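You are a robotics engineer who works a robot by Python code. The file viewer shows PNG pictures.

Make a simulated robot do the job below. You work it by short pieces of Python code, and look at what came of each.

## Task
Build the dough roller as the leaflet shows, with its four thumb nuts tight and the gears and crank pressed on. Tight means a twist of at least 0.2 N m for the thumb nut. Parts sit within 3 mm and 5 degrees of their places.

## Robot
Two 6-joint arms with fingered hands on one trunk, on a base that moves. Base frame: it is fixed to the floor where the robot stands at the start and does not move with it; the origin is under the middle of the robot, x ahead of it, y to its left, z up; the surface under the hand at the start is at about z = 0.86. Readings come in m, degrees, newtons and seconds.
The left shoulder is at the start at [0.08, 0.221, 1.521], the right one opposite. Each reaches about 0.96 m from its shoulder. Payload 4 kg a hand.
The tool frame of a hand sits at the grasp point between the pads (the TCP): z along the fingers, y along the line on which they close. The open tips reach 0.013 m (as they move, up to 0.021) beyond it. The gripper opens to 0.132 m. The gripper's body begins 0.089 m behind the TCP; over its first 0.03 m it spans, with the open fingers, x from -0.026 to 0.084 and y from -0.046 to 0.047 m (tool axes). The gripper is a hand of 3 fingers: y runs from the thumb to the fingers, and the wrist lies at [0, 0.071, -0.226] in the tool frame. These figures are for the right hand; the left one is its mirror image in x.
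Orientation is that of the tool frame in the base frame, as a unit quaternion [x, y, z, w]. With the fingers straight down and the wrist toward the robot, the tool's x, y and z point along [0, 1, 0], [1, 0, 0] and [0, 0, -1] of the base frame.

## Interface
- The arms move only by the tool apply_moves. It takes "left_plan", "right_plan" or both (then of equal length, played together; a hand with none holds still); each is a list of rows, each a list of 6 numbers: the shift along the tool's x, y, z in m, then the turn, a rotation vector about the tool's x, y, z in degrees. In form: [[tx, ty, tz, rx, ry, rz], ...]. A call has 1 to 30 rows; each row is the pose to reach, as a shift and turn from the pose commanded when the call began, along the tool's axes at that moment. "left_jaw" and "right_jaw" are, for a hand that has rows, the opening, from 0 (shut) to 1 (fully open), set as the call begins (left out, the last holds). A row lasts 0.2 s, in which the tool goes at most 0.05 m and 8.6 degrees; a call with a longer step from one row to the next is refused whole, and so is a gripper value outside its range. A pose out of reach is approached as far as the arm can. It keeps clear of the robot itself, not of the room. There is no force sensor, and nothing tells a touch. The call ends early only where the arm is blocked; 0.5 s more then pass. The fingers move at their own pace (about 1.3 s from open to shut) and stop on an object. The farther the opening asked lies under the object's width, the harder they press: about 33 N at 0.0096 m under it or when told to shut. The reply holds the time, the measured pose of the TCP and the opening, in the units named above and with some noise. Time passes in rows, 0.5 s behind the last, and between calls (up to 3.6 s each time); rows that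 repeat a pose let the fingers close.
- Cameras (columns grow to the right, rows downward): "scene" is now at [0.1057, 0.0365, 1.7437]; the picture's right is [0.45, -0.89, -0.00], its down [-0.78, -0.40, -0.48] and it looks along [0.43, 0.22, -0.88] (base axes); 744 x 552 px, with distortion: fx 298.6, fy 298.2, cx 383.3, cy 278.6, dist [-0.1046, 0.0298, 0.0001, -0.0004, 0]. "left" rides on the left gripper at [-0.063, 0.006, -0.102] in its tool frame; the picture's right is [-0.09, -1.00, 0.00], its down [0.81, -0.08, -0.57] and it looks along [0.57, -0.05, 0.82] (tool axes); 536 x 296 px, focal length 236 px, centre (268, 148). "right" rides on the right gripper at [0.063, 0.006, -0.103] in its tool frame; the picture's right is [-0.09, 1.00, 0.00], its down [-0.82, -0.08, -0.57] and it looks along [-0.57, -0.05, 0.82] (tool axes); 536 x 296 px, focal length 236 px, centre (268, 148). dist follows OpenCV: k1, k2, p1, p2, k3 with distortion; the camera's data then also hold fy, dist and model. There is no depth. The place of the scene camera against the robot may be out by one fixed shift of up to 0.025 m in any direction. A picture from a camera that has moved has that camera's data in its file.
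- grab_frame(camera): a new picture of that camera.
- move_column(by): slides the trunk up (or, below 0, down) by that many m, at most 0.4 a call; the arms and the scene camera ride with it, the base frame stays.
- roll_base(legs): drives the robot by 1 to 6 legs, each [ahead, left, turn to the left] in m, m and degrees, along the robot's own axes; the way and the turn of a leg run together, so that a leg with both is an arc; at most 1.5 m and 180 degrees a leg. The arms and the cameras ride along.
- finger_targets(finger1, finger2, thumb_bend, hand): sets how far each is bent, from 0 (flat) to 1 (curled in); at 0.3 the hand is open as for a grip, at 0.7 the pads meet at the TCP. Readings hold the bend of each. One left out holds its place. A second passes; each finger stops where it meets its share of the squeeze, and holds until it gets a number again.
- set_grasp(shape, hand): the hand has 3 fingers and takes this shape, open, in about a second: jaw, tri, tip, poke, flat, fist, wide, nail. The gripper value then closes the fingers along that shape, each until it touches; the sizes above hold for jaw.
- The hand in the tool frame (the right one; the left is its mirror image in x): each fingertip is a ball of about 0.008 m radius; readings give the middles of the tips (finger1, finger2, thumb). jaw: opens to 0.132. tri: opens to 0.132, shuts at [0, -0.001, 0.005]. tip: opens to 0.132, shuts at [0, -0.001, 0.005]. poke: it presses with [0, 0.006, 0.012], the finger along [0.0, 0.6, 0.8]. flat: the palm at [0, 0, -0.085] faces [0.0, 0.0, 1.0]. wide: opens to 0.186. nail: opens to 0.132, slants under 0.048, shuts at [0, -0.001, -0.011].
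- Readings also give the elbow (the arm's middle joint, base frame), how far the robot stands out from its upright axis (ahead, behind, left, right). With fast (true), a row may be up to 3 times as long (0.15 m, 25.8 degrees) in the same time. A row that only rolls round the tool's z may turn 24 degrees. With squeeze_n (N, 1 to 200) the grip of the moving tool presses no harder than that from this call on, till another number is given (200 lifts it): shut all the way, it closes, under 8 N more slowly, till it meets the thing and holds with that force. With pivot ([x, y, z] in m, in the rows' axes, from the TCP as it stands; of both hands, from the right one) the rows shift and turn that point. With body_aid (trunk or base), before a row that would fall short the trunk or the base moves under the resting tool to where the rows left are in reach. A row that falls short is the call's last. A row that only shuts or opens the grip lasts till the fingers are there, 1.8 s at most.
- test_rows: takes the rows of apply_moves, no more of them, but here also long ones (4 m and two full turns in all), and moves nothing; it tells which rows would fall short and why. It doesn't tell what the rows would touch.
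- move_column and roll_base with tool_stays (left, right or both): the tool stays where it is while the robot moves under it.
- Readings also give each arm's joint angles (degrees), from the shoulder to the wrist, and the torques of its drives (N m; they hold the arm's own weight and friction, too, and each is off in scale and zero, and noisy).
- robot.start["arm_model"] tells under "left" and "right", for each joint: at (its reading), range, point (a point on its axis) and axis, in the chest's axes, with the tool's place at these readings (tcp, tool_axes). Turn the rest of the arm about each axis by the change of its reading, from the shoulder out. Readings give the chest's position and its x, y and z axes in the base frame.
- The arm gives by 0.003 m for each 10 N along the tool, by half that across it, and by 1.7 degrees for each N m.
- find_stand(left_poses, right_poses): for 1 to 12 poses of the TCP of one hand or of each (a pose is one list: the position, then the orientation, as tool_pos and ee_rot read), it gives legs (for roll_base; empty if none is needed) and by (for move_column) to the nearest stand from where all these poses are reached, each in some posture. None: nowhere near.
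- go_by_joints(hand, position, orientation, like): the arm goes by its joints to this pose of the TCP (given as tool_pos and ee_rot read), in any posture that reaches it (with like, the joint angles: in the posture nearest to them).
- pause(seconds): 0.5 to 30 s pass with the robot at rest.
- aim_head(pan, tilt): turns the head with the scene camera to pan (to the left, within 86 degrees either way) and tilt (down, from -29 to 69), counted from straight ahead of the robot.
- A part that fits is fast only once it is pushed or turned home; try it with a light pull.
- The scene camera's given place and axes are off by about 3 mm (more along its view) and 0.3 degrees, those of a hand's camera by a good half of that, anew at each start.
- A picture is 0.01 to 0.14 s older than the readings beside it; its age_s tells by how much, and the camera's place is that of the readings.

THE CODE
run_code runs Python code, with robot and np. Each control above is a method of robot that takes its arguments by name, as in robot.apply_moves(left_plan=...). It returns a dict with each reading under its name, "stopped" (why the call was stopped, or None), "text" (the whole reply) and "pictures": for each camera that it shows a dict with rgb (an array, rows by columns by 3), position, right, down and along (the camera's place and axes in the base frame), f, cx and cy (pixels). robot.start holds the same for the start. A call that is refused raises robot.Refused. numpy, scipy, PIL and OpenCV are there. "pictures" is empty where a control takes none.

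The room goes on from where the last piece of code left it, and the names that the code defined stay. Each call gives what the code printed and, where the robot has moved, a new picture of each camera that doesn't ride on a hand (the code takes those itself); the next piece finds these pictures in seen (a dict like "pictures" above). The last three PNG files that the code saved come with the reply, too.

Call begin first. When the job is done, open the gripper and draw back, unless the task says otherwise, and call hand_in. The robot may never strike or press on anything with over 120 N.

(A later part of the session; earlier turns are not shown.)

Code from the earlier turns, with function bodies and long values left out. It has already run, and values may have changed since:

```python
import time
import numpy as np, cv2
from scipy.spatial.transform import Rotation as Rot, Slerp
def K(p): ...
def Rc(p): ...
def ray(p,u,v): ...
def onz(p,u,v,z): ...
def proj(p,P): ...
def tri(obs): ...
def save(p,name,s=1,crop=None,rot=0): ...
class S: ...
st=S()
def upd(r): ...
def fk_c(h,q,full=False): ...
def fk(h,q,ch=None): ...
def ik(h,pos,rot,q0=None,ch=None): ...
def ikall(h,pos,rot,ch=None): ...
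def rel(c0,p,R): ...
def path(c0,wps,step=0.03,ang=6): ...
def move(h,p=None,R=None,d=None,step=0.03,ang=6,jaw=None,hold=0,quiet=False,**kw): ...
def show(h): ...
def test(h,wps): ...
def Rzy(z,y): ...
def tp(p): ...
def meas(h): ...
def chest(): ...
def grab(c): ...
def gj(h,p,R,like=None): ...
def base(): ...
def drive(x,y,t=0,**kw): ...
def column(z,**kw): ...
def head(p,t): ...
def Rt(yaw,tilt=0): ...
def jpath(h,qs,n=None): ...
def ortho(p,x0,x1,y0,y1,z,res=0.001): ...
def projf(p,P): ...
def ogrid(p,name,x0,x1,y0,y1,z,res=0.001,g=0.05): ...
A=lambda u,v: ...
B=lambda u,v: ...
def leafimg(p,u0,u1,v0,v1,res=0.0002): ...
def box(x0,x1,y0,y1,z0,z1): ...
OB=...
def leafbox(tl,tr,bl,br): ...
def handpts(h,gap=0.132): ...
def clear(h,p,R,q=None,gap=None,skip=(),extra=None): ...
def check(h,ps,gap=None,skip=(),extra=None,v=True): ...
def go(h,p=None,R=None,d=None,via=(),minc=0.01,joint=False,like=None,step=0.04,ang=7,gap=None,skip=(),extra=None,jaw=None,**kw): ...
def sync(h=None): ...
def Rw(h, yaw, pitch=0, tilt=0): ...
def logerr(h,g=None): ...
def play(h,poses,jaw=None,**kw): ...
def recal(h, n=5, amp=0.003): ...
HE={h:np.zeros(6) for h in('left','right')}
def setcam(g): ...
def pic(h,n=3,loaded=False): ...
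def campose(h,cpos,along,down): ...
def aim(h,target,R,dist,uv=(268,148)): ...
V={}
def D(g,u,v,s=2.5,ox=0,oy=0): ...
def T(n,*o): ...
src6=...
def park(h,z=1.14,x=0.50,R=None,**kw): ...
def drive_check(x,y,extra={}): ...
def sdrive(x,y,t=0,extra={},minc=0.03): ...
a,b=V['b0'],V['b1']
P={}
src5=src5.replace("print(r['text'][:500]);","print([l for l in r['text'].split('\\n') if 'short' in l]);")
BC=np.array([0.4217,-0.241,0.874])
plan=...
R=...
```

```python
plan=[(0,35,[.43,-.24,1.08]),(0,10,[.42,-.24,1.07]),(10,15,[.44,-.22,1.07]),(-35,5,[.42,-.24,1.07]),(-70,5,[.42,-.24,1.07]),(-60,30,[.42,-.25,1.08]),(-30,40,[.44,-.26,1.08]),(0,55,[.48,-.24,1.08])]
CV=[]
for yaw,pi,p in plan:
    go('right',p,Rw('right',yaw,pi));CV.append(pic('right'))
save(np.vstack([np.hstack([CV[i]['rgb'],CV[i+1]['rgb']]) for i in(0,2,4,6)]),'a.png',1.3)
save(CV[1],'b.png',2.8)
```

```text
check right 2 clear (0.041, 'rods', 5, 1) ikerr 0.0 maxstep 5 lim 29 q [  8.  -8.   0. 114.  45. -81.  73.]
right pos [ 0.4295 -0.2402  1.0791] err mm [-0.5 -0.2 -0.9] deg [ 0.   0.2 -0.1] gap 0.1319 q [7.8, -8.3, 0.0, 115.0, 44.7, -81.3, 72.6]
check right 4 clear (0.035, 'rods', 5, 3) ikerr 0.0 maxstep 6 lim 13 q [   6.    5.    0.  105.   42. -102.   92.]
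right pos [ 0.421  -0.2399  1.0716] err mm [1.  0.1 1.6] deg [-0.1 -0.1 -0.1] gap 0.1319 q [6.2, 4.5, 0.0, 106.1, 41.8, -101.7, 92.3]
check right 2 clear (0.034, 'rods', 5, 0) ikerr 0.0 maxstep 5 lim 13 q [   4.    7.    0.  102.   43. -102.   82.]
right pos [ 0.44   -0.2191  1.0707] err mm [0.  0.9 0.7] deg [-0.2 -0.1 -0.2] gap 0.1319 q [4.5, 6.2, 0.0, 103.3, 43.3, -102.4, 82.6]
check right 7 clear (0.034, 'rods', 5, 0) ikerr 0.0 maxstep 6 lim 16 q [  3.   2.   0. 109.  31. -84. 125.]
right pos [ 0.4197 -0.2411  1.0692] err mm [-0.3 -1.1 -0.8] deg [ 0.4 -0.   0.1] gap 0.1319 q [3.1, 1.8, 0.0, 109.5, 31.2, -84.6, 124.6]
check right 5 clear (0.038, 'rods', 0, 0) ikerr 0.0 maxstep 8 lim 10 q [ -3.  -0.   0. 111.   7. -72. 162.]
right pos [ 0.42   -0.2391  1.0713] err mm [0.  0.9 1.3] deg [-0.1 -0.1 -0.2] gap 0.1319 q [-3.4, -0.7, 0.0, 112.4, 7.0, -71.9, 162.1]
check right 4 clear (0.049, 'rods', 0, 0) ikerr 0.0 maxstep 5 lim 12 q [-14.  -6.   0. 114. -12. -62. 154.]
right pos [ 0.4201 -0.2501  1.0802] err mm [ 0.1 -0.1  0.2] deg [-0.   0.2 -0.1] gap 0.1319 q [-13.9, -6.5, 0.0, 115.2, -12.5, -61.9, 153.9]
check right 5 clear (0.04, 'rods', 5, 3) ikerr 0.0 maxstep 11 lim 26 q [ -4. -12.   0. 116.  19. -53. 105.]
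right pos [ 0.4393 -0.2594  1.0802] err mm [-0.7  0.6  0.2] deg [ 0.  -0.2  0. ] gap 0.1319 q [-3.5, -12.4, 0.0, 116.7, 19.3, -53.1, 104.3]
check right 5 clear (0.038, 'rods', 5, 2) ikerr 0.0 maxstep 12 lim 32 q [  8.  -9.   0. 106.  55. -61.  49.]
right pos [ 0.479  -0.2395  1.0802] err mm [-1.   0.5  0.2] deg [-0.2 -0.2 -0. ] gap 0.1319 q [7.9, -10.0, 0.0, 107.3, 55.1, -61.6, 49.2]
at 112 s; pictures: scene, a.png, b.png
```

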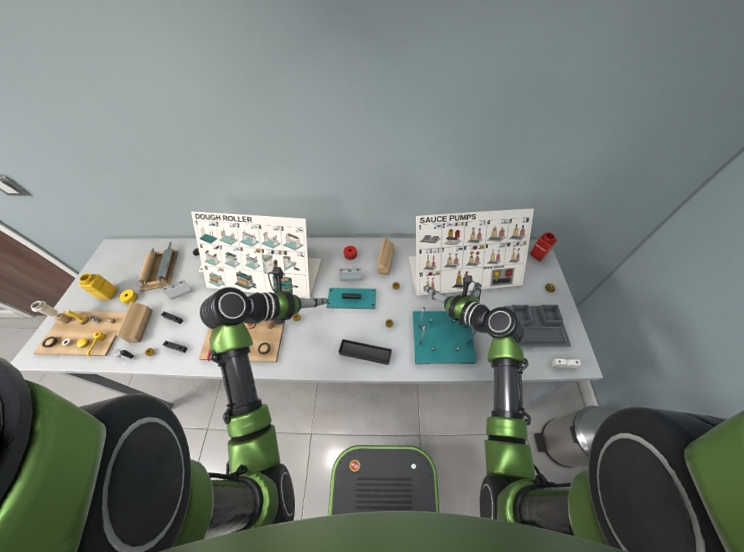

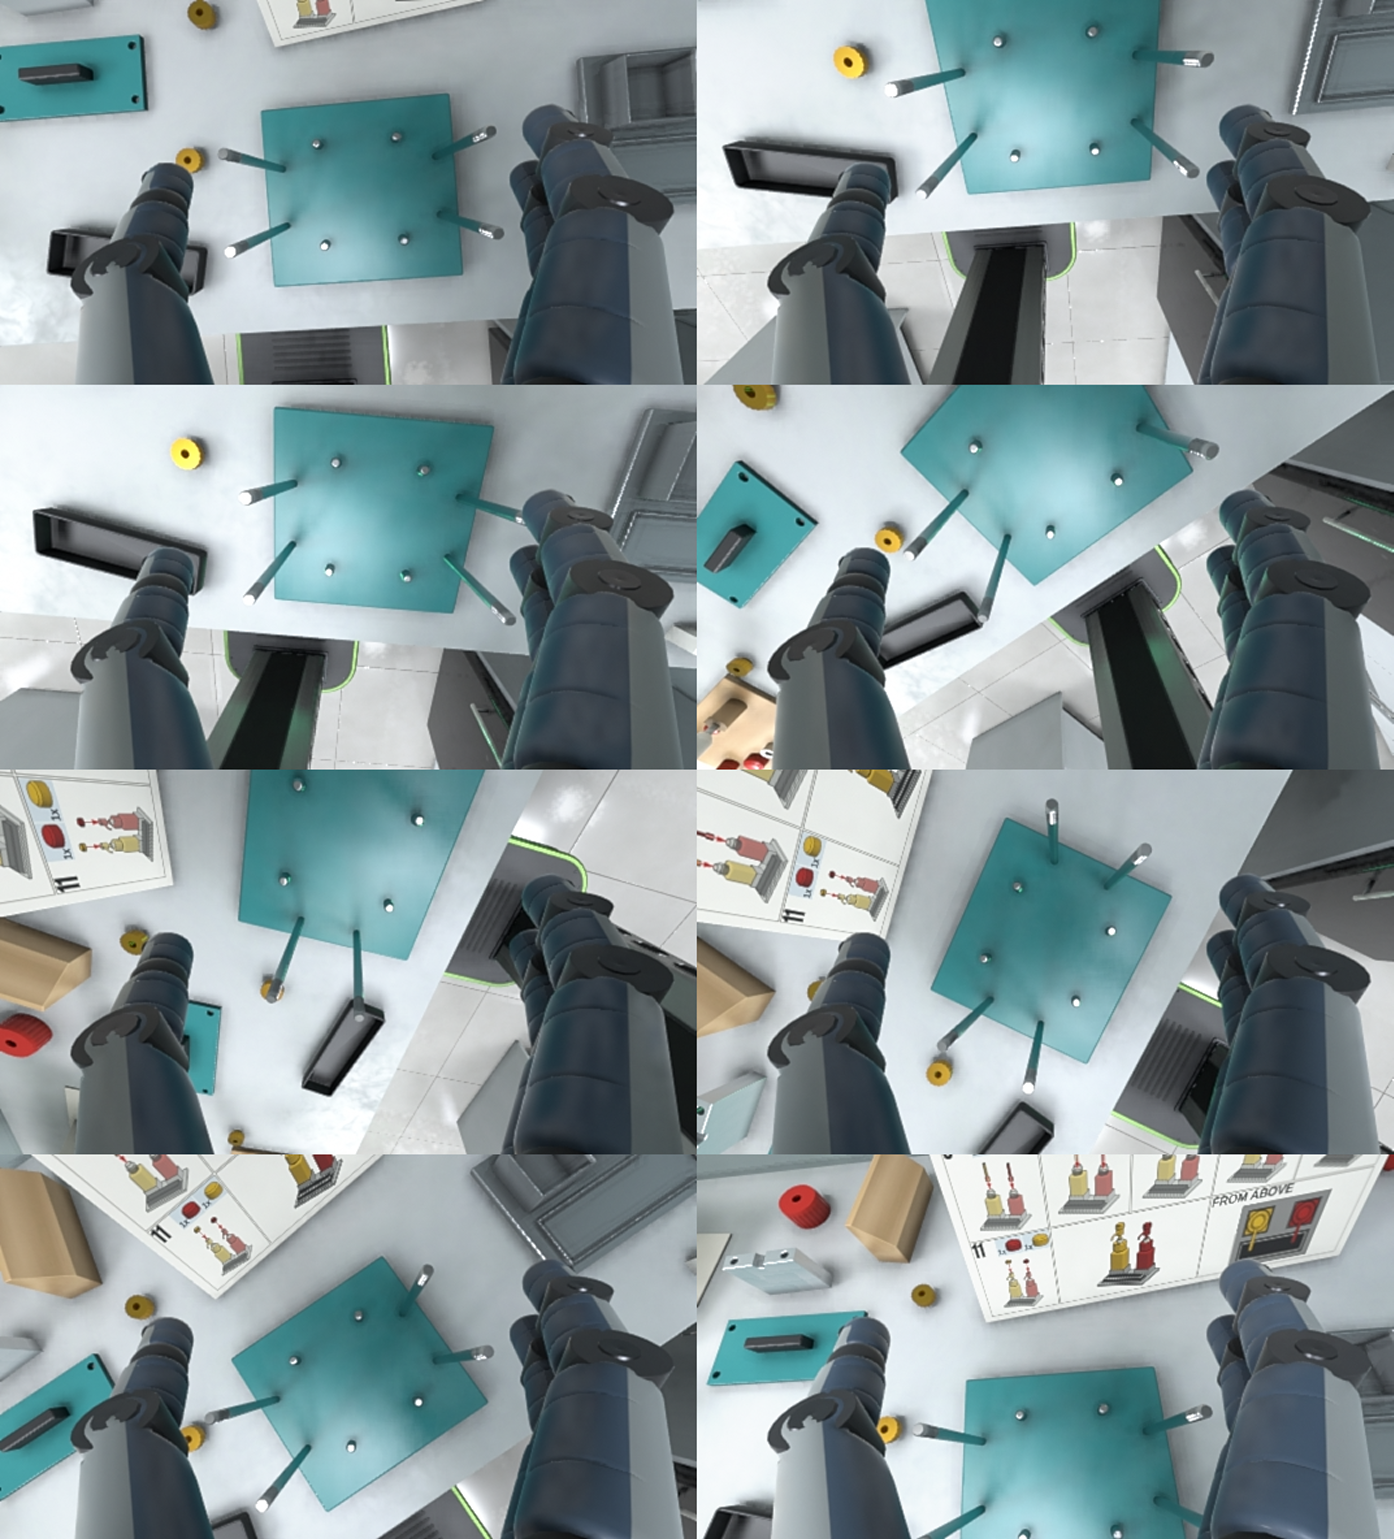

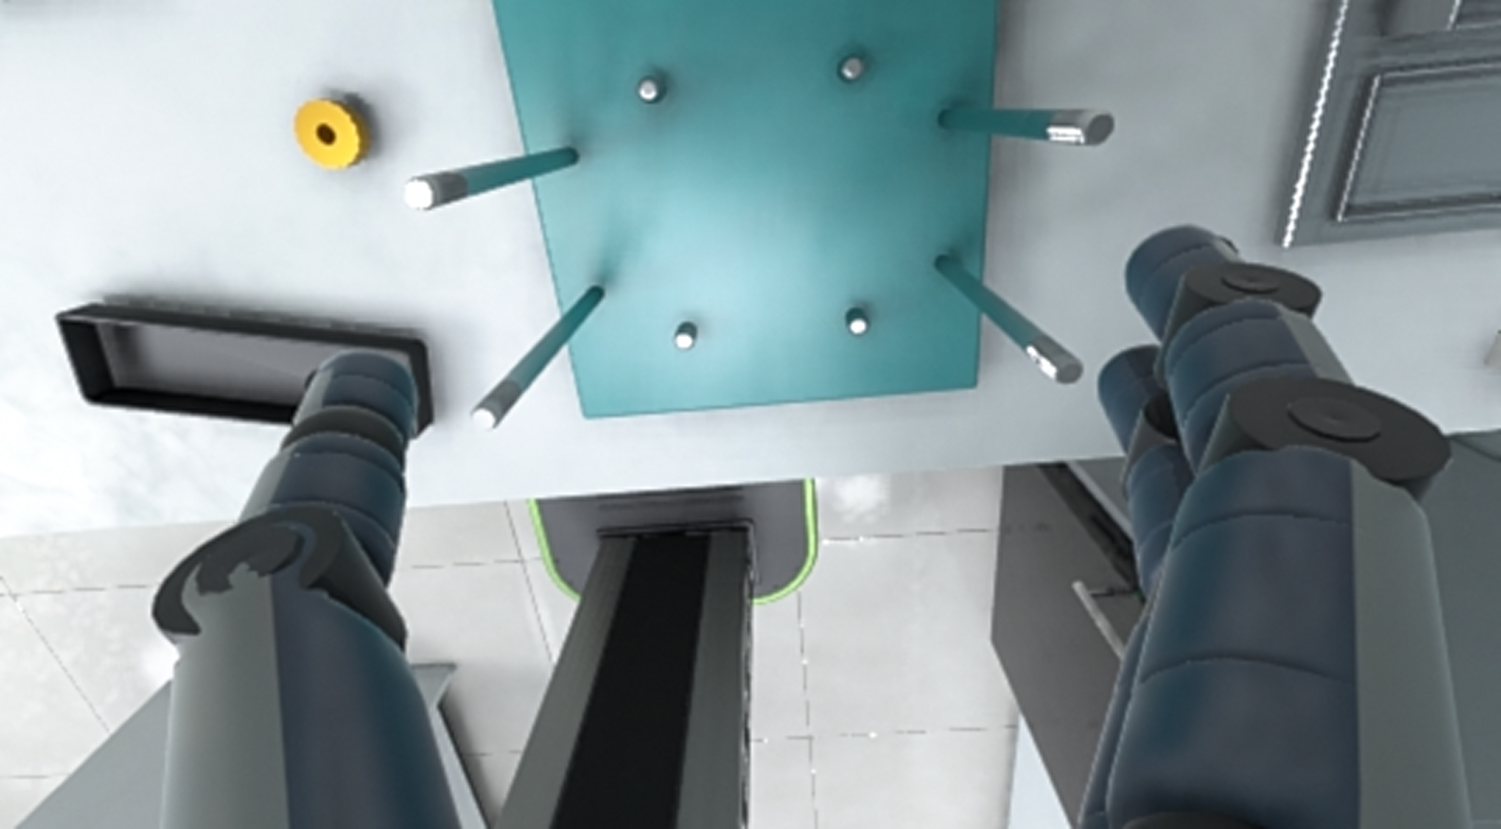

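```python
src7=r'''
from scipy.ndimage import map_coordinates, gaussian_filter
EX,EY,EZ=np.eye(3)
def boxprims(c,h,only=None):
    c=np.array(c,float);h=np.array(h,float);out=[];E=np.eye(3)
    for a in range(3):
        b,d=(a+1)%3,(a+2)%3
        for sb in(-1,1):
            for sd in(-1,1):
                m=c+E[b]*sb*h[b]+E[d]*sd*h[d]
                if only=='nobottom' and m[2]<c[2]-1e-9: continue
                out.append(('line',m-E[a]*h[a],m+E[a]*h[a],E[b]*sb,E[d]*sd))
    return out
def samples(prims,cam,ns=None):
    X=[];Tn=[];Vs=[];N=[]
    for i,p in enumerate(prims):
        if p[0] in('line','sil'):
            a,b=np.array(p[1],float),np.array(p[2],float);L=np.linalg.norm(b-a);n=ns[i] if ns else max(2,int(L/0.004))
            t=(np.arange(n)+.5)/n;x=a+np.outer(t,b-a);tn=np.tile((b-a)/L,(n,1));dv=cam-x;dv/=np.linalg.norm(dv,axis=1)[:,None]
            if p[3] is None: v=np.ones(n,bool)
            else:
                f1,f2=dv@p[3],dv@p[4]
                v=(np.maximum(f1,f2)>0.06)
                if p[0]=='sil': v&=(np.minimum(f1,f2)<0)
                else: v&=~((np.minimum(f1,f2)>0)&(np.minimum(f1,f2)<0.06))
        elif p[0] in('circ','rim'):
            c,nn,r=np.array(p[1],float),np.array(p[2],float),p[3];n=ns[i] if ns else max(12,int(6.28*r/0.002))
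            e1=np.cross(nn,[.3,.5,.8]);e1/=np.linalg.norm(e1);e2=np.cross(nn,e1);t=np.arange(n)*2*np.pi/n
            rad=np.outer(np.cos(t),e1)+np.outer(np.sin(t),e2);x=c+r*rad;tn=np.cross(nn,rad);dv=cam-x;dv/=np.linalg.norm(dv,axis=1)[:,None]
            v=dv@nn>0.1
            if p[0]=='rim': v=((dv@nn>0)!=((dv*rad).sum(1)>0))
        elif p[0]=='cyl':
            a,b,r=np.array(p[1],float),np.array(p[2],float),p[3];L=np.linalg.norm(b-a);n=ns[i] if ns else max(2,int(L/0.004));u=(b-a)/L
            w=cam-a;w=w-u*(w@u);dd=np.linalg.norm(w);w/=dd;s=np.cross(u,w);k=min(r/dd,.99);t=(np.arange(n)+.5)/n
            x=np.vstack([a+np.outer(t,b-a)+r*(k*w+sg*np.sqrt(1-k*k)*s) for sg in(1,-1)]);tn=np.tile(u,(2*n,1));v=np.ones(2*n,bool)
        X.append(x);Tn.append(tn);Vs.append(v);N.append(n)
    return np.vstack(X),np.vstack(Tn),np.concatenate(Vs),N
def occluded(X,cam,boxes):
    o=np.zeros(len(X),bool)
    for bx in boxes:
        c,h=np.array(bx[0],float),np.array(bx[1],float)-2e-4;Xl,cl=X-c,cam-c
        if len(bx)>2: Xl=bx[2].inv().apply(Xl);cl=bx[2].inv().apply(cl)
        d=cl-Xl;d=np.where(np.abs(d)<1e-9,1e-9,d);t1=(-h-Xl)/d;t2=(h-Xl)/d
        lo=np.minimum(t1,t2).max(1);hi=np.maximum(t1,t2).min(1);o|=(hi>np.maximum(lo,0))&(lo<1)
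    return o
def handmask(g):
    m=np.zeros(g['rgb'].shape[:2],np.uint8)
    for h,(p,R),tips in g.get('hands',[]):
        for t in tips:
            t=np.array(t);sg=1 if t[1]>np.mean([tips[0][1],tips[2][1]]) else -1
            for s in np.linspace(0,1,25):
                y=t[1]*(1-s)+sg*.03*s+sg*.014*np.sin(np.pi*s)*(abs(t[1])/.074*.5+.5);x=p+R.apply([t[0],y,t[2]-(.09+t[2])*s]);r=.0095+.006*min(1,4*s)
                z=(x-g['position'])@g['along']
                if z>0.02:
                    u,v=projf(g,x)[0]
                    if abs(u)<3000 and abs(v)<3000: cv2.circle(m,(int(u),int(v)),int(r/z*g['f']*1.05)+1,1,-1)
    return m
def edgefit(pics,fn,x0,sig,rng=(8,5,3,2,2),thr=3.0,v=True):
    # fn(x,i)->(camera dict, [(prims,R,t,occluders)...])
    x=np.array(x0,float);x0=x.copy();sig=np.array(sig,float);free=sig>0
    IM=[[gaussian_filter(g['rgb'][...,c].astype(float),0.5) for c in range(3)] for g in pics]
    MK=[handmask(g)|g.get('mask',0) for g in pics]
    for k in rng:
        Dt=[]
        for i in range(len(pics)):
            g,objs=fn(x,i)
            for j,(pr,R,t,oc) in enumerate(objs):
                cam=R.inv().apply(g['position']-t);X,Tn,vis,N=samples(pr,cam)
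                vis&=~occluded(X,cam,oc);W=R.apply(X)+t
                uv=projf(g,W);tg=projf(g,W+R.apply(Tn)*1e-4)-uv;ln=np.linalg.norm(tg,axis=1);tg/=ln[:,None]+1e-12;nr=np.c_[-tg[:,1],tg[:,0]]
                Hh,Ww=MK[i].shape;vis&=(uv[:,0]>3)&(uv[:,0]<Ww-4)&(uv[:,1]>3)&(uv[:,1]<Hh-4)&((W-g['position'])@g['along']>0.02)
                vis[vis]&=MK[i][uv[vis,1].round().astype(int),uv[vis,0].round().astype(int)]==0
                idx=np.where(vis)[0]
                if len(idx)==0: continue
                s=np.arange(-k-1,k+1.01,.25);pr_=0
                Pf=[]
                for c in range(3):
                    a=0
                    for o in(-1,0,1):
                        q=uv[idx,None,:]+nr[idx,None,:]*s[None,:,None]+tg[idx,None,:]*o*.7
                        a=a+map_coordinates(IM[i][c],[q[...,1],q[...,0]],order=1,mode='nearest')/3
                    Pf.append(a)
                Pf=np.array(Pf);G=np.sqrt(((Pf[...,4:]-Pf[...,:-4])**2).mean(0));ss=s[2:-2]
                pk=np.zeros_like(G,bool);pk[:,1:-1]=(G[:,1:-1]>=G[:,:-2])&(G[:,1:-1]>G[:,2:])
                sc=np.sqrt(G)*pk*np.exp(-.5*(ss/(k*.8))**2);b=sc.argmax(1);ar=np.arange(len(idx));gm=G[ar,b];ok=(gm>thr)&pk[ar,b]
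                wn=np.clip(b[:,None]+np.arange(-4,5),0,len(ss)-1);gw=np.maximum(G[ar[:,None],wn]-.5*gm[:,None],0);off=(gw*ss[wn]).sum(1)/(gw.sum(1)+1e-9)
                idx,off,gm=idx[ok],off[ok],gm[ok]
                if len(idx): Dt.append((i,j,N,idx,uv[idx]+nr[idx]*off[:,None],nr[idx],np.minimum(1,np.sqrt(gm/15))))
        def raw(xx):
            out=[];cache={}
            for i,j,N,idx,tgt,nr,w in Dt:
                if i not in cache: cache[i]=fn(xx,i)
                g,objs=cache[i];pr,R,t,oc=objs[j];X=samples(pr,R.inv().apply(g['position']-t),N)[0][idx]
                out.append(((projf(g,R.apply(X)+t)-tgt)*nr).sum(1))
            return np.concatenate(out)
        w0=np.concatenate([d[-1] for d in Dt]);r0=raw(x);J=[]
        for a in np.where(free)[0]:
            xx=x.copy();xx[a]+=sig[a]*1e-3;J.append((raw(xx)-r0)/1e-3)
        J=np.array(J).T;z0=(x-x0)[free]/sig[free];dz=np.zeros(free.sum())
        for it in range(15):
            r=r0+J@dz;c=max(.35,k*.35*(1-it/15));w=w0**2/(1+(r/c)**2)/0.6**2
            A=J.T@(J*w[:,None])+np.eye(len(dz));dz=np.linalg.solve(A,-J.T@(w*r0)-z0)
        x[free]+=dz*sig[free];r=r0+J@dz
    sd=np.zeros_like(x);sd[free]=np.sqrt(np.diag(np.linalg.inv(A)))*sig[free]
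    st.fit=dict(Dt=Dt,r=r,sd=sd,fn=fn,x=x,pics=pics)
    if v:print('fit n',len(r),'median px %.2f inl %.2f'%(np.median(np.abs(r)),np.mean(np.abs(r)<.7)))
    return x
def overlay(g,objs,s=3,crop=None,col=(255,0,0)):
    Hh,Ww=g['rgb'].shape[:2];x0,y0,x1,y1=crop or (0,0,Ww,Hh);x0=max(0,x0);y0=max(0,y0)
    im=cv2.resize(g['rgb'][y0:y1,x0:x1],None,fx=s,fy=s,interpolation=cv2.INTER_CUBIC).copy()
    for k,(pr,R,t,oc) in enumerate(objs):
        cam=R.inv().apply(g['position']-t);N=samples(pr,cam)[3];X,Tn,vis,N=samples(pr,cam,[n*2 for n in N]);vis&=~occluded(X,cam,oc)
        W=R.apply(X[vis])+t if vis.any() else np.zeros((0,3));W=W[(W-g['position'])@g['along']>0.02]
        if not len(W):continue
        for u,v in (projf(g,W)-[x0,y0]+.5)*s-.5:
            if 0<=u<im.shape[1] and 0<=v<im.shape[0]: cv2.circle(im,(int(round(u)),int(round(v))),1,[col,(255,0,255),(255,255,0)][k%3],-1)
    return im
def showfit(name,idx=None,s=3,crop=None,cols=1):
    f=st.fit;ims=[overlay(*f['fn'](f['x'],i),s,crop) for i in (idx if idx is not None else range(len(f['pics'])))]
    while len(ims)%cols: ims.append(ims[0]*0)
    save(np.vstack([np.hstack(ims[i:i+cols]) for i in range(0,len(ims),cols)]),name)
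def hands_now(): return [(h,st.cmd[h],st.r[h+'_fingertips']) for h in('left','right')]
def pose6(x): return Rot.from_rotvec(np.radians(x[3:6])),np.array(x[:3])
'''
open('h7.py','w').write(src7);exec(src7)
src5=src5.replace("    return setcam(g)","    g['hands']=hands_now()\n    return setcam(g)");open('h5.py','w').write(src5);exec(src5[src5.index('def pic'):src5.index('def campose')])
for g in CV+list(V.values()): g['hands']=[('right',g['tool'],st.r['right_fingertips'])]
def basem(hx=.095,hy=.1,th=.014,rx=.03,ry=.08,rh=.143,rr=.0035,px=.052,py=.04,ph=.017,pr_=.004,z0=0.0):
    P=boxprims([0,0,-th/2],[hx,hy,th/2],'nobottom');P=[p for p in P if abs(p[1][2]-p[2][2])<1e-9]
    for a in(-1,1):
        for b in(-1,1):
            P+=[('cyl',[a*rx,b*ry,z0+.01],[a*rx,b*ry,rh-.003],rr),('rim',[a*rx,b*ry,rh],EZ,rr),('circ',[a*px,b*py,ph],EZ,pr_)]
    return P
def fn(x,i):
    g=dict(CV[i]);HE['right']=np.r_[x[6:9],np.radians(x[9:12])];setcam(g);g['f']=x[23]
    d=x[24+6*i:30+6*i];g['position']=g['position']+d[:3];Rr=Rot.from_rotvec(np.radians(d[3:]))
    for k in('right','down','along'):g[k]=Rr.apply(g[k])
    return g,[(basem(*x[12:23]),*pose6(x),[])]
x0=np.r_[BC,0,0,0,np.zeros(6),.095,.1,.014,.03,.08,.143,.0035,.052,.04,.017,.004,235.9,np.zeros(6*len(CV))]
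sig=np.r_[[.003]*3,.3,.3,1,[.002]*3,[.3]*3,.001,.001,0,.0005,.0005,.003,.0005,.001,.001,.002,.001,0,np.tile([.0004]*3+[.08]*3,len(CV))]
t0=time.time();x=edgefit(CV,fn,x0,sig,rng=(6,4,2,2));print(time.time()-t0)
print(x[:24].round(5));print(st.fit['sd'][:24].round(5));print((x[24:].reshape(-1,6)*[1e3,1e3,1e3,1,1,1]).round(2))
showfit('a.png',[1,4],3.0)
```

```text
fit n 3441 median px 0.10 inl 0.96
11.815985202789307
[  0.4226  -0.2414   0.8752   0.0475   0.1067   0.2336   0.0001  -0.0005   0.0017  -0.0559   0.2194  -0.2379   0.095    0.1      0.014    0.0301   0.0803   0.1387   0.0037   0.0517   0.0399   0.0176
   0.0031 235.9   ]
[0.0004 0.0004 0.0012 0.0622 0.0725 0.1155 0.0004 0.0004 0.0006 0.0758 0.0647 0.113  0.0004 0.0004 0.     0.0001 0.0003 0.0007 0.     0.0002 0.0002 0.0006 0.0001 0.    ]
[[ 0.27 -0.11 -0.68 -0.04  0.16  0.01]
 [ 0.09  0.06 -0.01 -0.02 -0.15 -0.03]
 [-0.2   0.24  0.21 -0.07  0.02 -0.16]
 [-0.05  0.28 -0.16  0.19 -0.04  0.14]
 [ 0.06 -0.28  0.29 -0.04  0.02 -0.07]
 [-0.06 -0.12  0.11 -0.07  0.15  0.05]
 [-0.35  0.11  0.37  0.11 -0.12  0.02]
 [ 0.22 -0.17 -0.16 -0.05 -0.05  0.02]]
at 112 s; pictures: a.png
```

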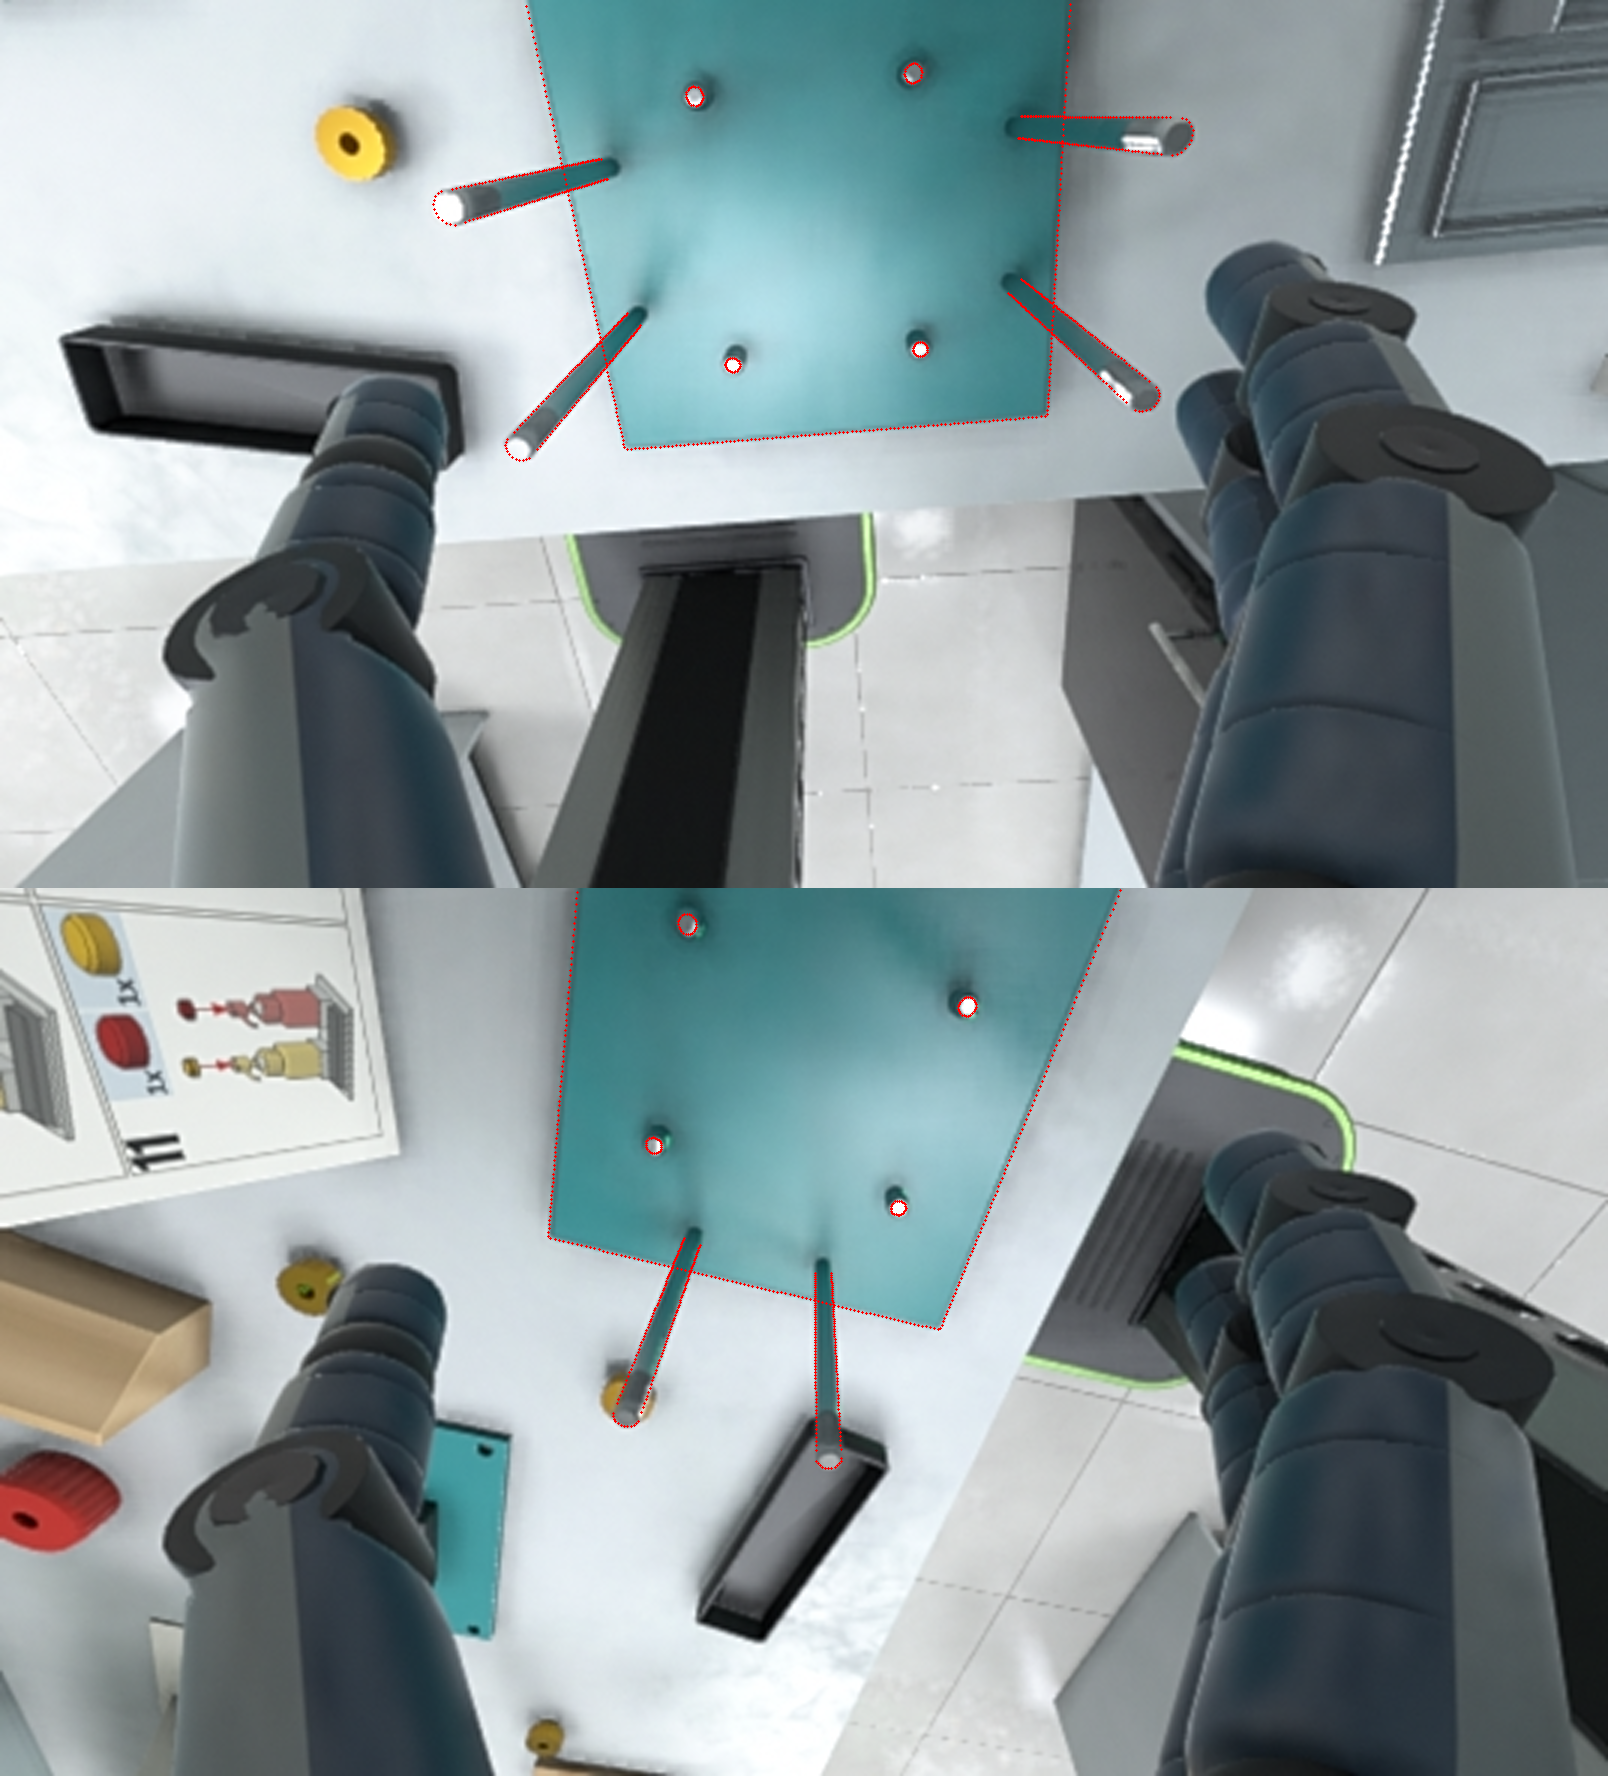

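```python
x0=x.copy();x0[12:21]=[.095,.1,.014,.03,.08,x[17],x[18],.052,.04];x0[24:]=0;sg=sig.copy();sg[[12,13,14,15,16,19,20]]=0;x0[6:12]=0
x=edgefit(CV,fn,x0,sg,rng=(4,2,2));print(x[:24].round(5))
HE['right']=np.r_[x[6:9],np.radians(x[9:12])];BP=x[:6].copy();BD=x[12:23].copy()
for g in CV+list(V.values()):setcam(g)
print('cab',onz(*D(CV[1],993,640,2.8),0),onz(*D(CV[1],1003,470,2.8),0),'left thing',onz(*D(CV[1],455,665,2.8),0.86))
print(tri([D(CV[1],455,665,2.8),(CV[2],(104+.5)/1.3-.5,(689-2*384.8)/1.3)]))
print('col',onz(*D(CV[1],745,530,2.8),0.25),'base front',onz(*D(CV[1],800,590,2.8),0.25))
s=head(-80,60);save(s,'a.png',1.3);s2=head(0,55)
```

```text
fit n 3437 median px 0.10 inl 0.96
[  0.4227  -0.2413   0.8749   0.0391   0.1028   0.2434  -0.0002  -0.0007   0.0018  -0.0199   0.234   -0.2541   0.095    0.1      0.014    0.03     0.08     0.1393   0.0037   0.052    0.04     0.0167
   0.0032 235.9   ]
cab [-0.7119 -0.691   0.    ] [-0.2528 -0.6807  0.    ] left thing [ 0.1489 -0.0168  0.86  ]
(array([ 0.4696, -0.2396,  1.1926]), [0.0117, 0.0117])
col [-0.1847 -0.1635  0.25  ] base front [-0.32   -0.2492  0.25  ]
at 115 s; pictures: scene, a.png
```

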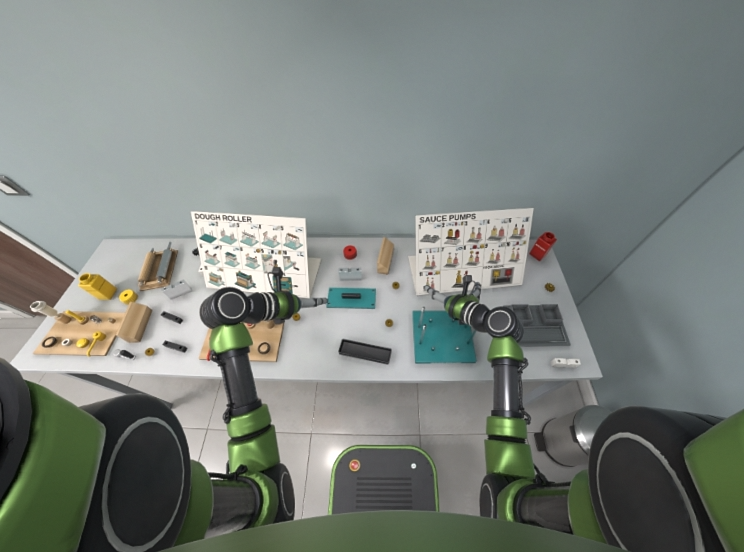

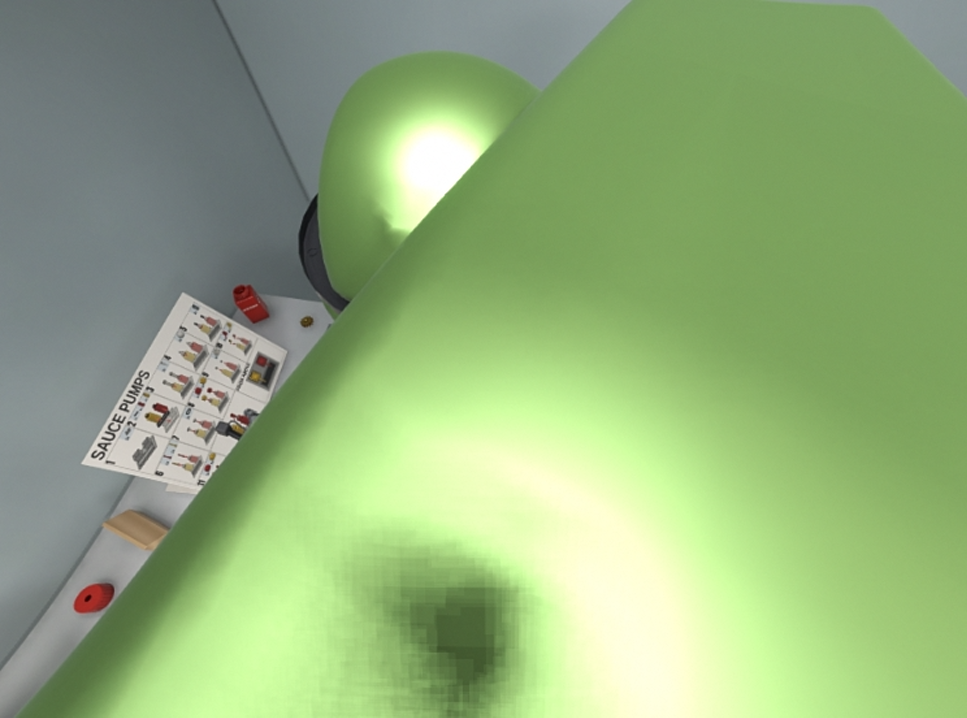

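```python
go('right',[0.5,-0.28,1.10],Rw('right',0,30))
go('left',[0.48,0.13,1.05],Rw('left',10,-3));a=pic('left')
go('left',[0.48,0.0,1.05],Rw('left',45,-20));b=pic('left')
save(np.vstack([a['rgb'],b['rgb']]),'a.png',2.5)
```

```text
check right 4 clear (0.049, 'rods', 5, 0) ikerr 0.0 maxstep 8 lim 25 q [ 11.   7.   0. 103.  45. -90.  76.]
right pos [ 0.4995 -0.2801  1.1003] err mm [-0.5 -0.1  0.3] deg [ 0.  -0.   0.1] gap 0.1319 q [11.7, 6.6, 0.0, 104.0, 45.1, -90.2, 75.7]
check left 6 clear (0.111, 'rpump', 5, 2) ikerr 0.0 maxstep 10 lim 17 q [  3.  19.   0.  83.  40. -97. 105.]
left pos [0.4789 0.1296 1.0511] err mm [-1.1 -0.4  1.1] deg [-0.  -0.1 -0.1] gap 0.1317 q [3.1, 18.5, 0.0, 84.6, 40.5, -97.8, 105.3]
check left 6 clear (0.12, 'rods', 10, 5) ikerr 0.0 maxstep 7 lim 21 q [ -8.  21.   0.  79.  38. -77. 149.]
left pos [0.4807 0.0001 1.0511] err mm [0.7 0.1 1.1] deg [ 0.  -0.3 -0. ] gap 0.1317 q [-8.0, 19.9, 0.0, 80.5, 37.7, -77.0, 149.2]
at 122 s; pictures: scene, a.png
```

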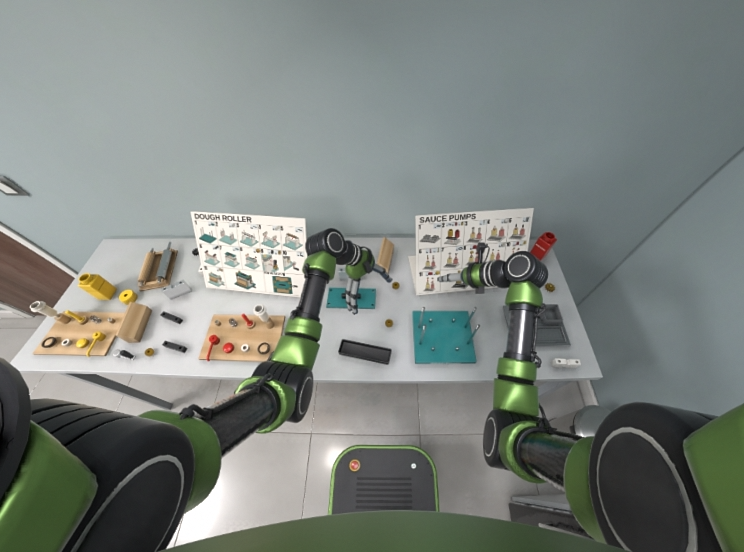

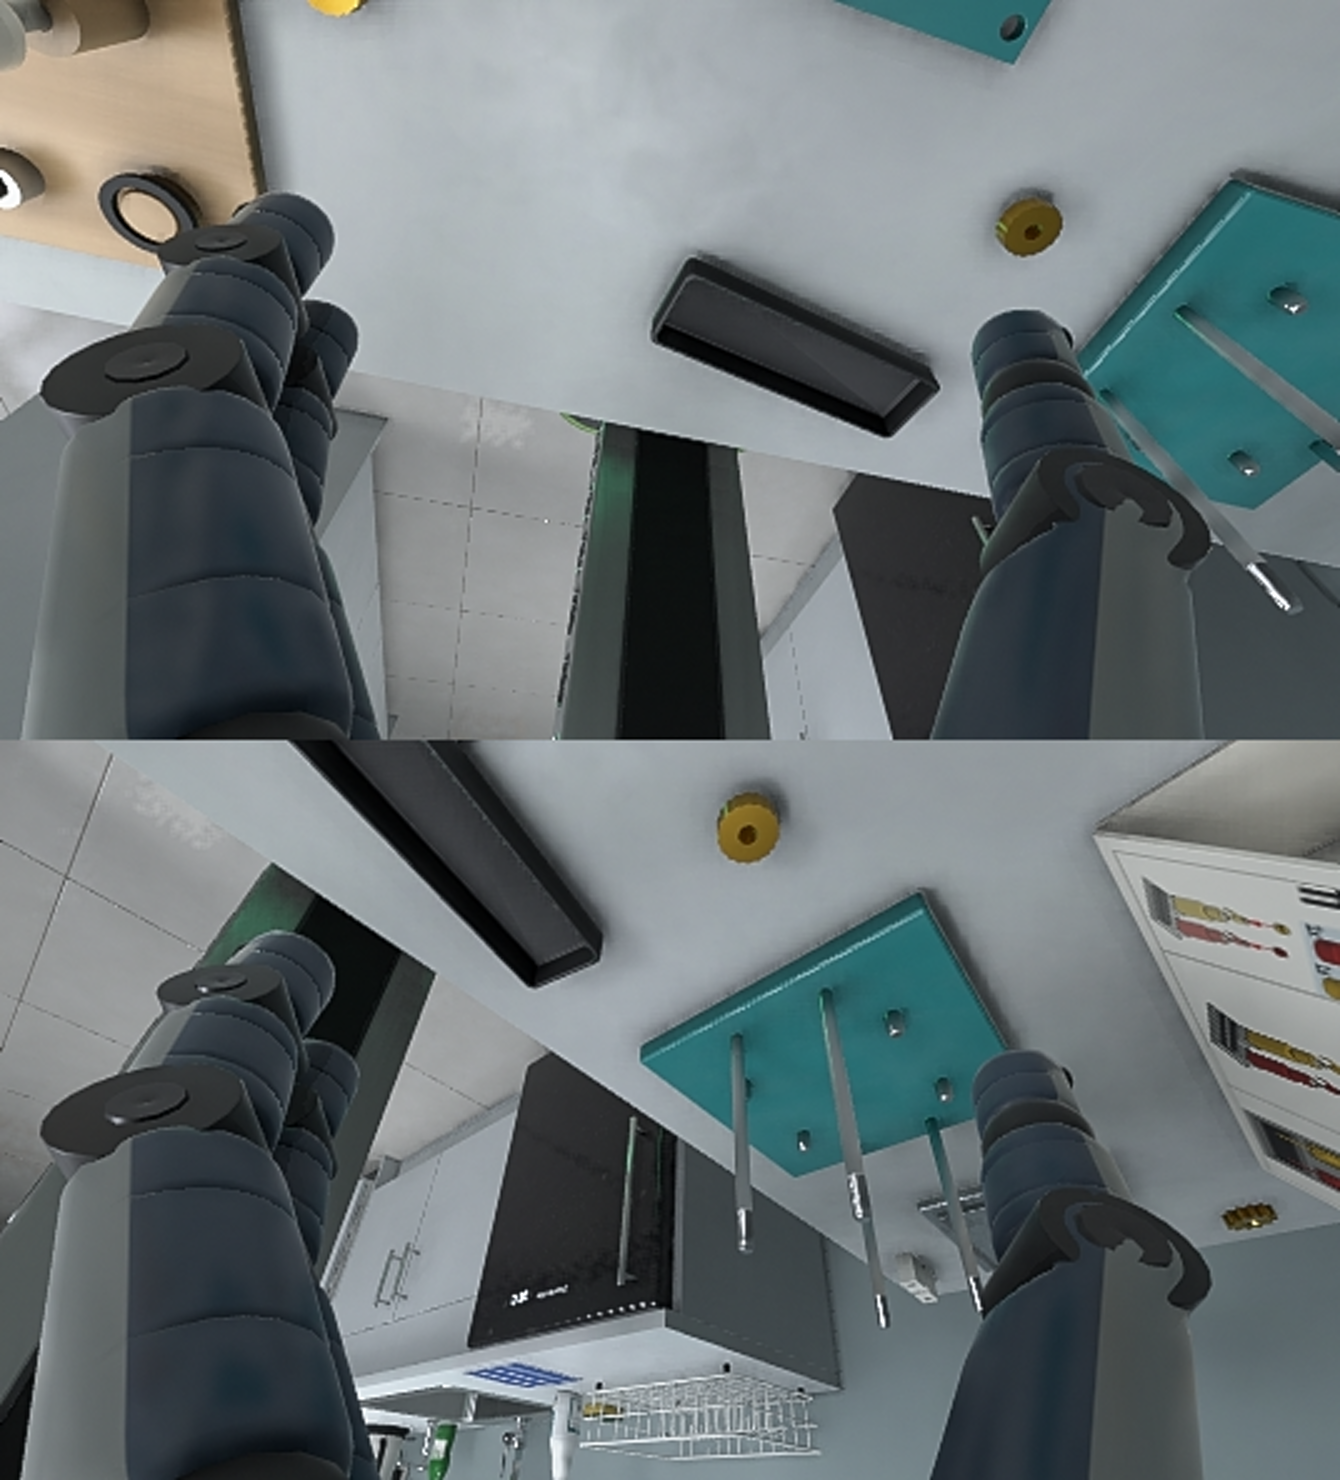

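```python
print('island',onz(*D(a,388,420),0),onz(*D(a,345,411),0))
print('dishw floor',onz(*D(a,833,509),0),onz(*D(b,527,1070),0),onz(*D(a,862,474),0))
for z in(0.88,0.9,0.92):print('counter top corner',onz(*D(b,667,1327),z),onz(*D(b,843,1389),z))
s=grab('scene');print('bin',onz(s,540,440,0.02),onz(s,575,420,0.4),'counter',onz(s,510,497,0.05),onz(s,510,503,0.8),'wallcorner',onz(s,583,303,0.86),onz(s,742,150,1.5))
g=V['b0'];print(tri([D(g,938,634),D(CV[1],1003,470,2.8)]),onz(*D(g,938,634),0))
park('right',z=1.15);go('left',[0.45,0.05,1.12],Rw('left',0,35))
sdrive(-0.10,-0.25);recal('left',7)
CL=[]
for yaw,pi,p in [(0,35,[.43,-.24,1.08]),(0,10,[.42,-.24,1.07]),(-35,15,[.42,-.24,1.07]),(20,5,[.42,-.24,1.07]),(45,5,[.42,-.24,1.07]),(40,30,[.42,-.23,1.08]),(0,55,[.48,-.24,1.08])]:
    print(yaw,pi,[q.round(0).tolist() for q in ikall('left',p,Rw('left',yaw,pi))])
print(st.cmd['right'][0])
```

```text
island [-0.6819  0.5979  0.    ] [-0.6786  0.7061  0.    ]
dishw floor [-0.7044 -0.6938  0.    ] [-0.7279 -0.6988  0.    ] [-0.5392 -0.7074  0.    ]
counter top corner [-0.0609 -0.6242  0.88  ] [-0.0589 -1.1944  0.88  ]
counter top corner [-0.0115 -0.5673  0.9   ] [-0.0097 -1.0909  0.9   ]
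counter top corner [ 0.0379 -0.5104  0.92  ] [ 0.0395 -0.9873  0.92  ]
bin [ 0.1786 -0.9131  0.02  ] [ 0.2208 -0.9161  0.4   ] counter [-0.0803 -0.678   0.05  ] [-0.0519 -0.4065  0.8   ] wallcorner [ 0.5689 -0.8118  0.86  ] [ 0.5655 -0.7946  1.5   ]
(array([ 0.2949, -0.3548,  0.9033]), [0.0068, 0.0068]) [-0.1308 -0.6881  0.    ]
check right 3 clear (0.083, 'rods', 5, 0) ikerr 0.0 maxstep 8 lim 19 q [ 17.  -8.   0. 127.  48. -96.  75.]
right pos [ 0.4013 -0.2879  1.1511] err mm [1.7 0.3 1.1] deg [0.1 0.2 0.1] gap 0.1319 q [17.6, -7.8, 0.0, 126.9, 48.6, -96.3, 75.4]
check left 10 clear (0.119, 'rods', 10, 0) ikerr 0.0 maxstep 8 lim 28 q [ -9.  -3.   0. 116.  36. -76.  89.]
left pos [0.4499 0.051  1.1198] err mm [-0.1  1.  -0.2] deg [ 0.3 -0.  -0.2] gap 0.1317 q [-9.0, -3.6, 0.0, 117.2, 35.7, -76.3, 88.9]
drive clear (0.088, 'rods', 10, 'left')
base [-0.0991 -0.2471 -0.2   ]
recal left 14 [ 0.09 -0.03 -0.59] [-0.23  0.07  0.13]
0 35 [[-24.0, -4.0, 0.0, 110.0, -152.0, 63.0, -82.0], [-24.0, -4.0, 0.0, 110.0, 28.0, -63.0, 98.0]]
0 10 [[-19.0, 9.0, 0.0, 101.0, 34.0, -86.0, 110.0], [-19.0, 8.0, 0.0, 101.0, -146.0, 86.0, -69.0]]
-35 15 [[-16.0, 12.0, 0.0, 95.0, -136.0, 104.0, -102.0], [-16.0, 12.0, 0.0, 95.0, 44.0, -104.0, 78.0]]
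20 5 [[-21.0, 9.0, 0.0, 101.0, 27.0, -79.0, 131.0], [-21.0, 9.0, 0.0, 101.0, -153.0, 79.0, -49.0]]
45 5 [[-25.0, 7.0, 0.0, 103.0, 10.0, -71.0, 158.0]]
40 30 [[-35.0, 1.0, 0.0, 107.0, -14.0, -61.0, 156.0]]
0 55 [[-24.0, -5.0, 0.0, 102.0, -148.0, 40.0, -101.0], [-24.0, -5.0, 0.0, 102.0, 32.0, -40.0, 79.0]]
[ 0.401  -0.4924  1.1505]
at 133 s; pictures: scene
```

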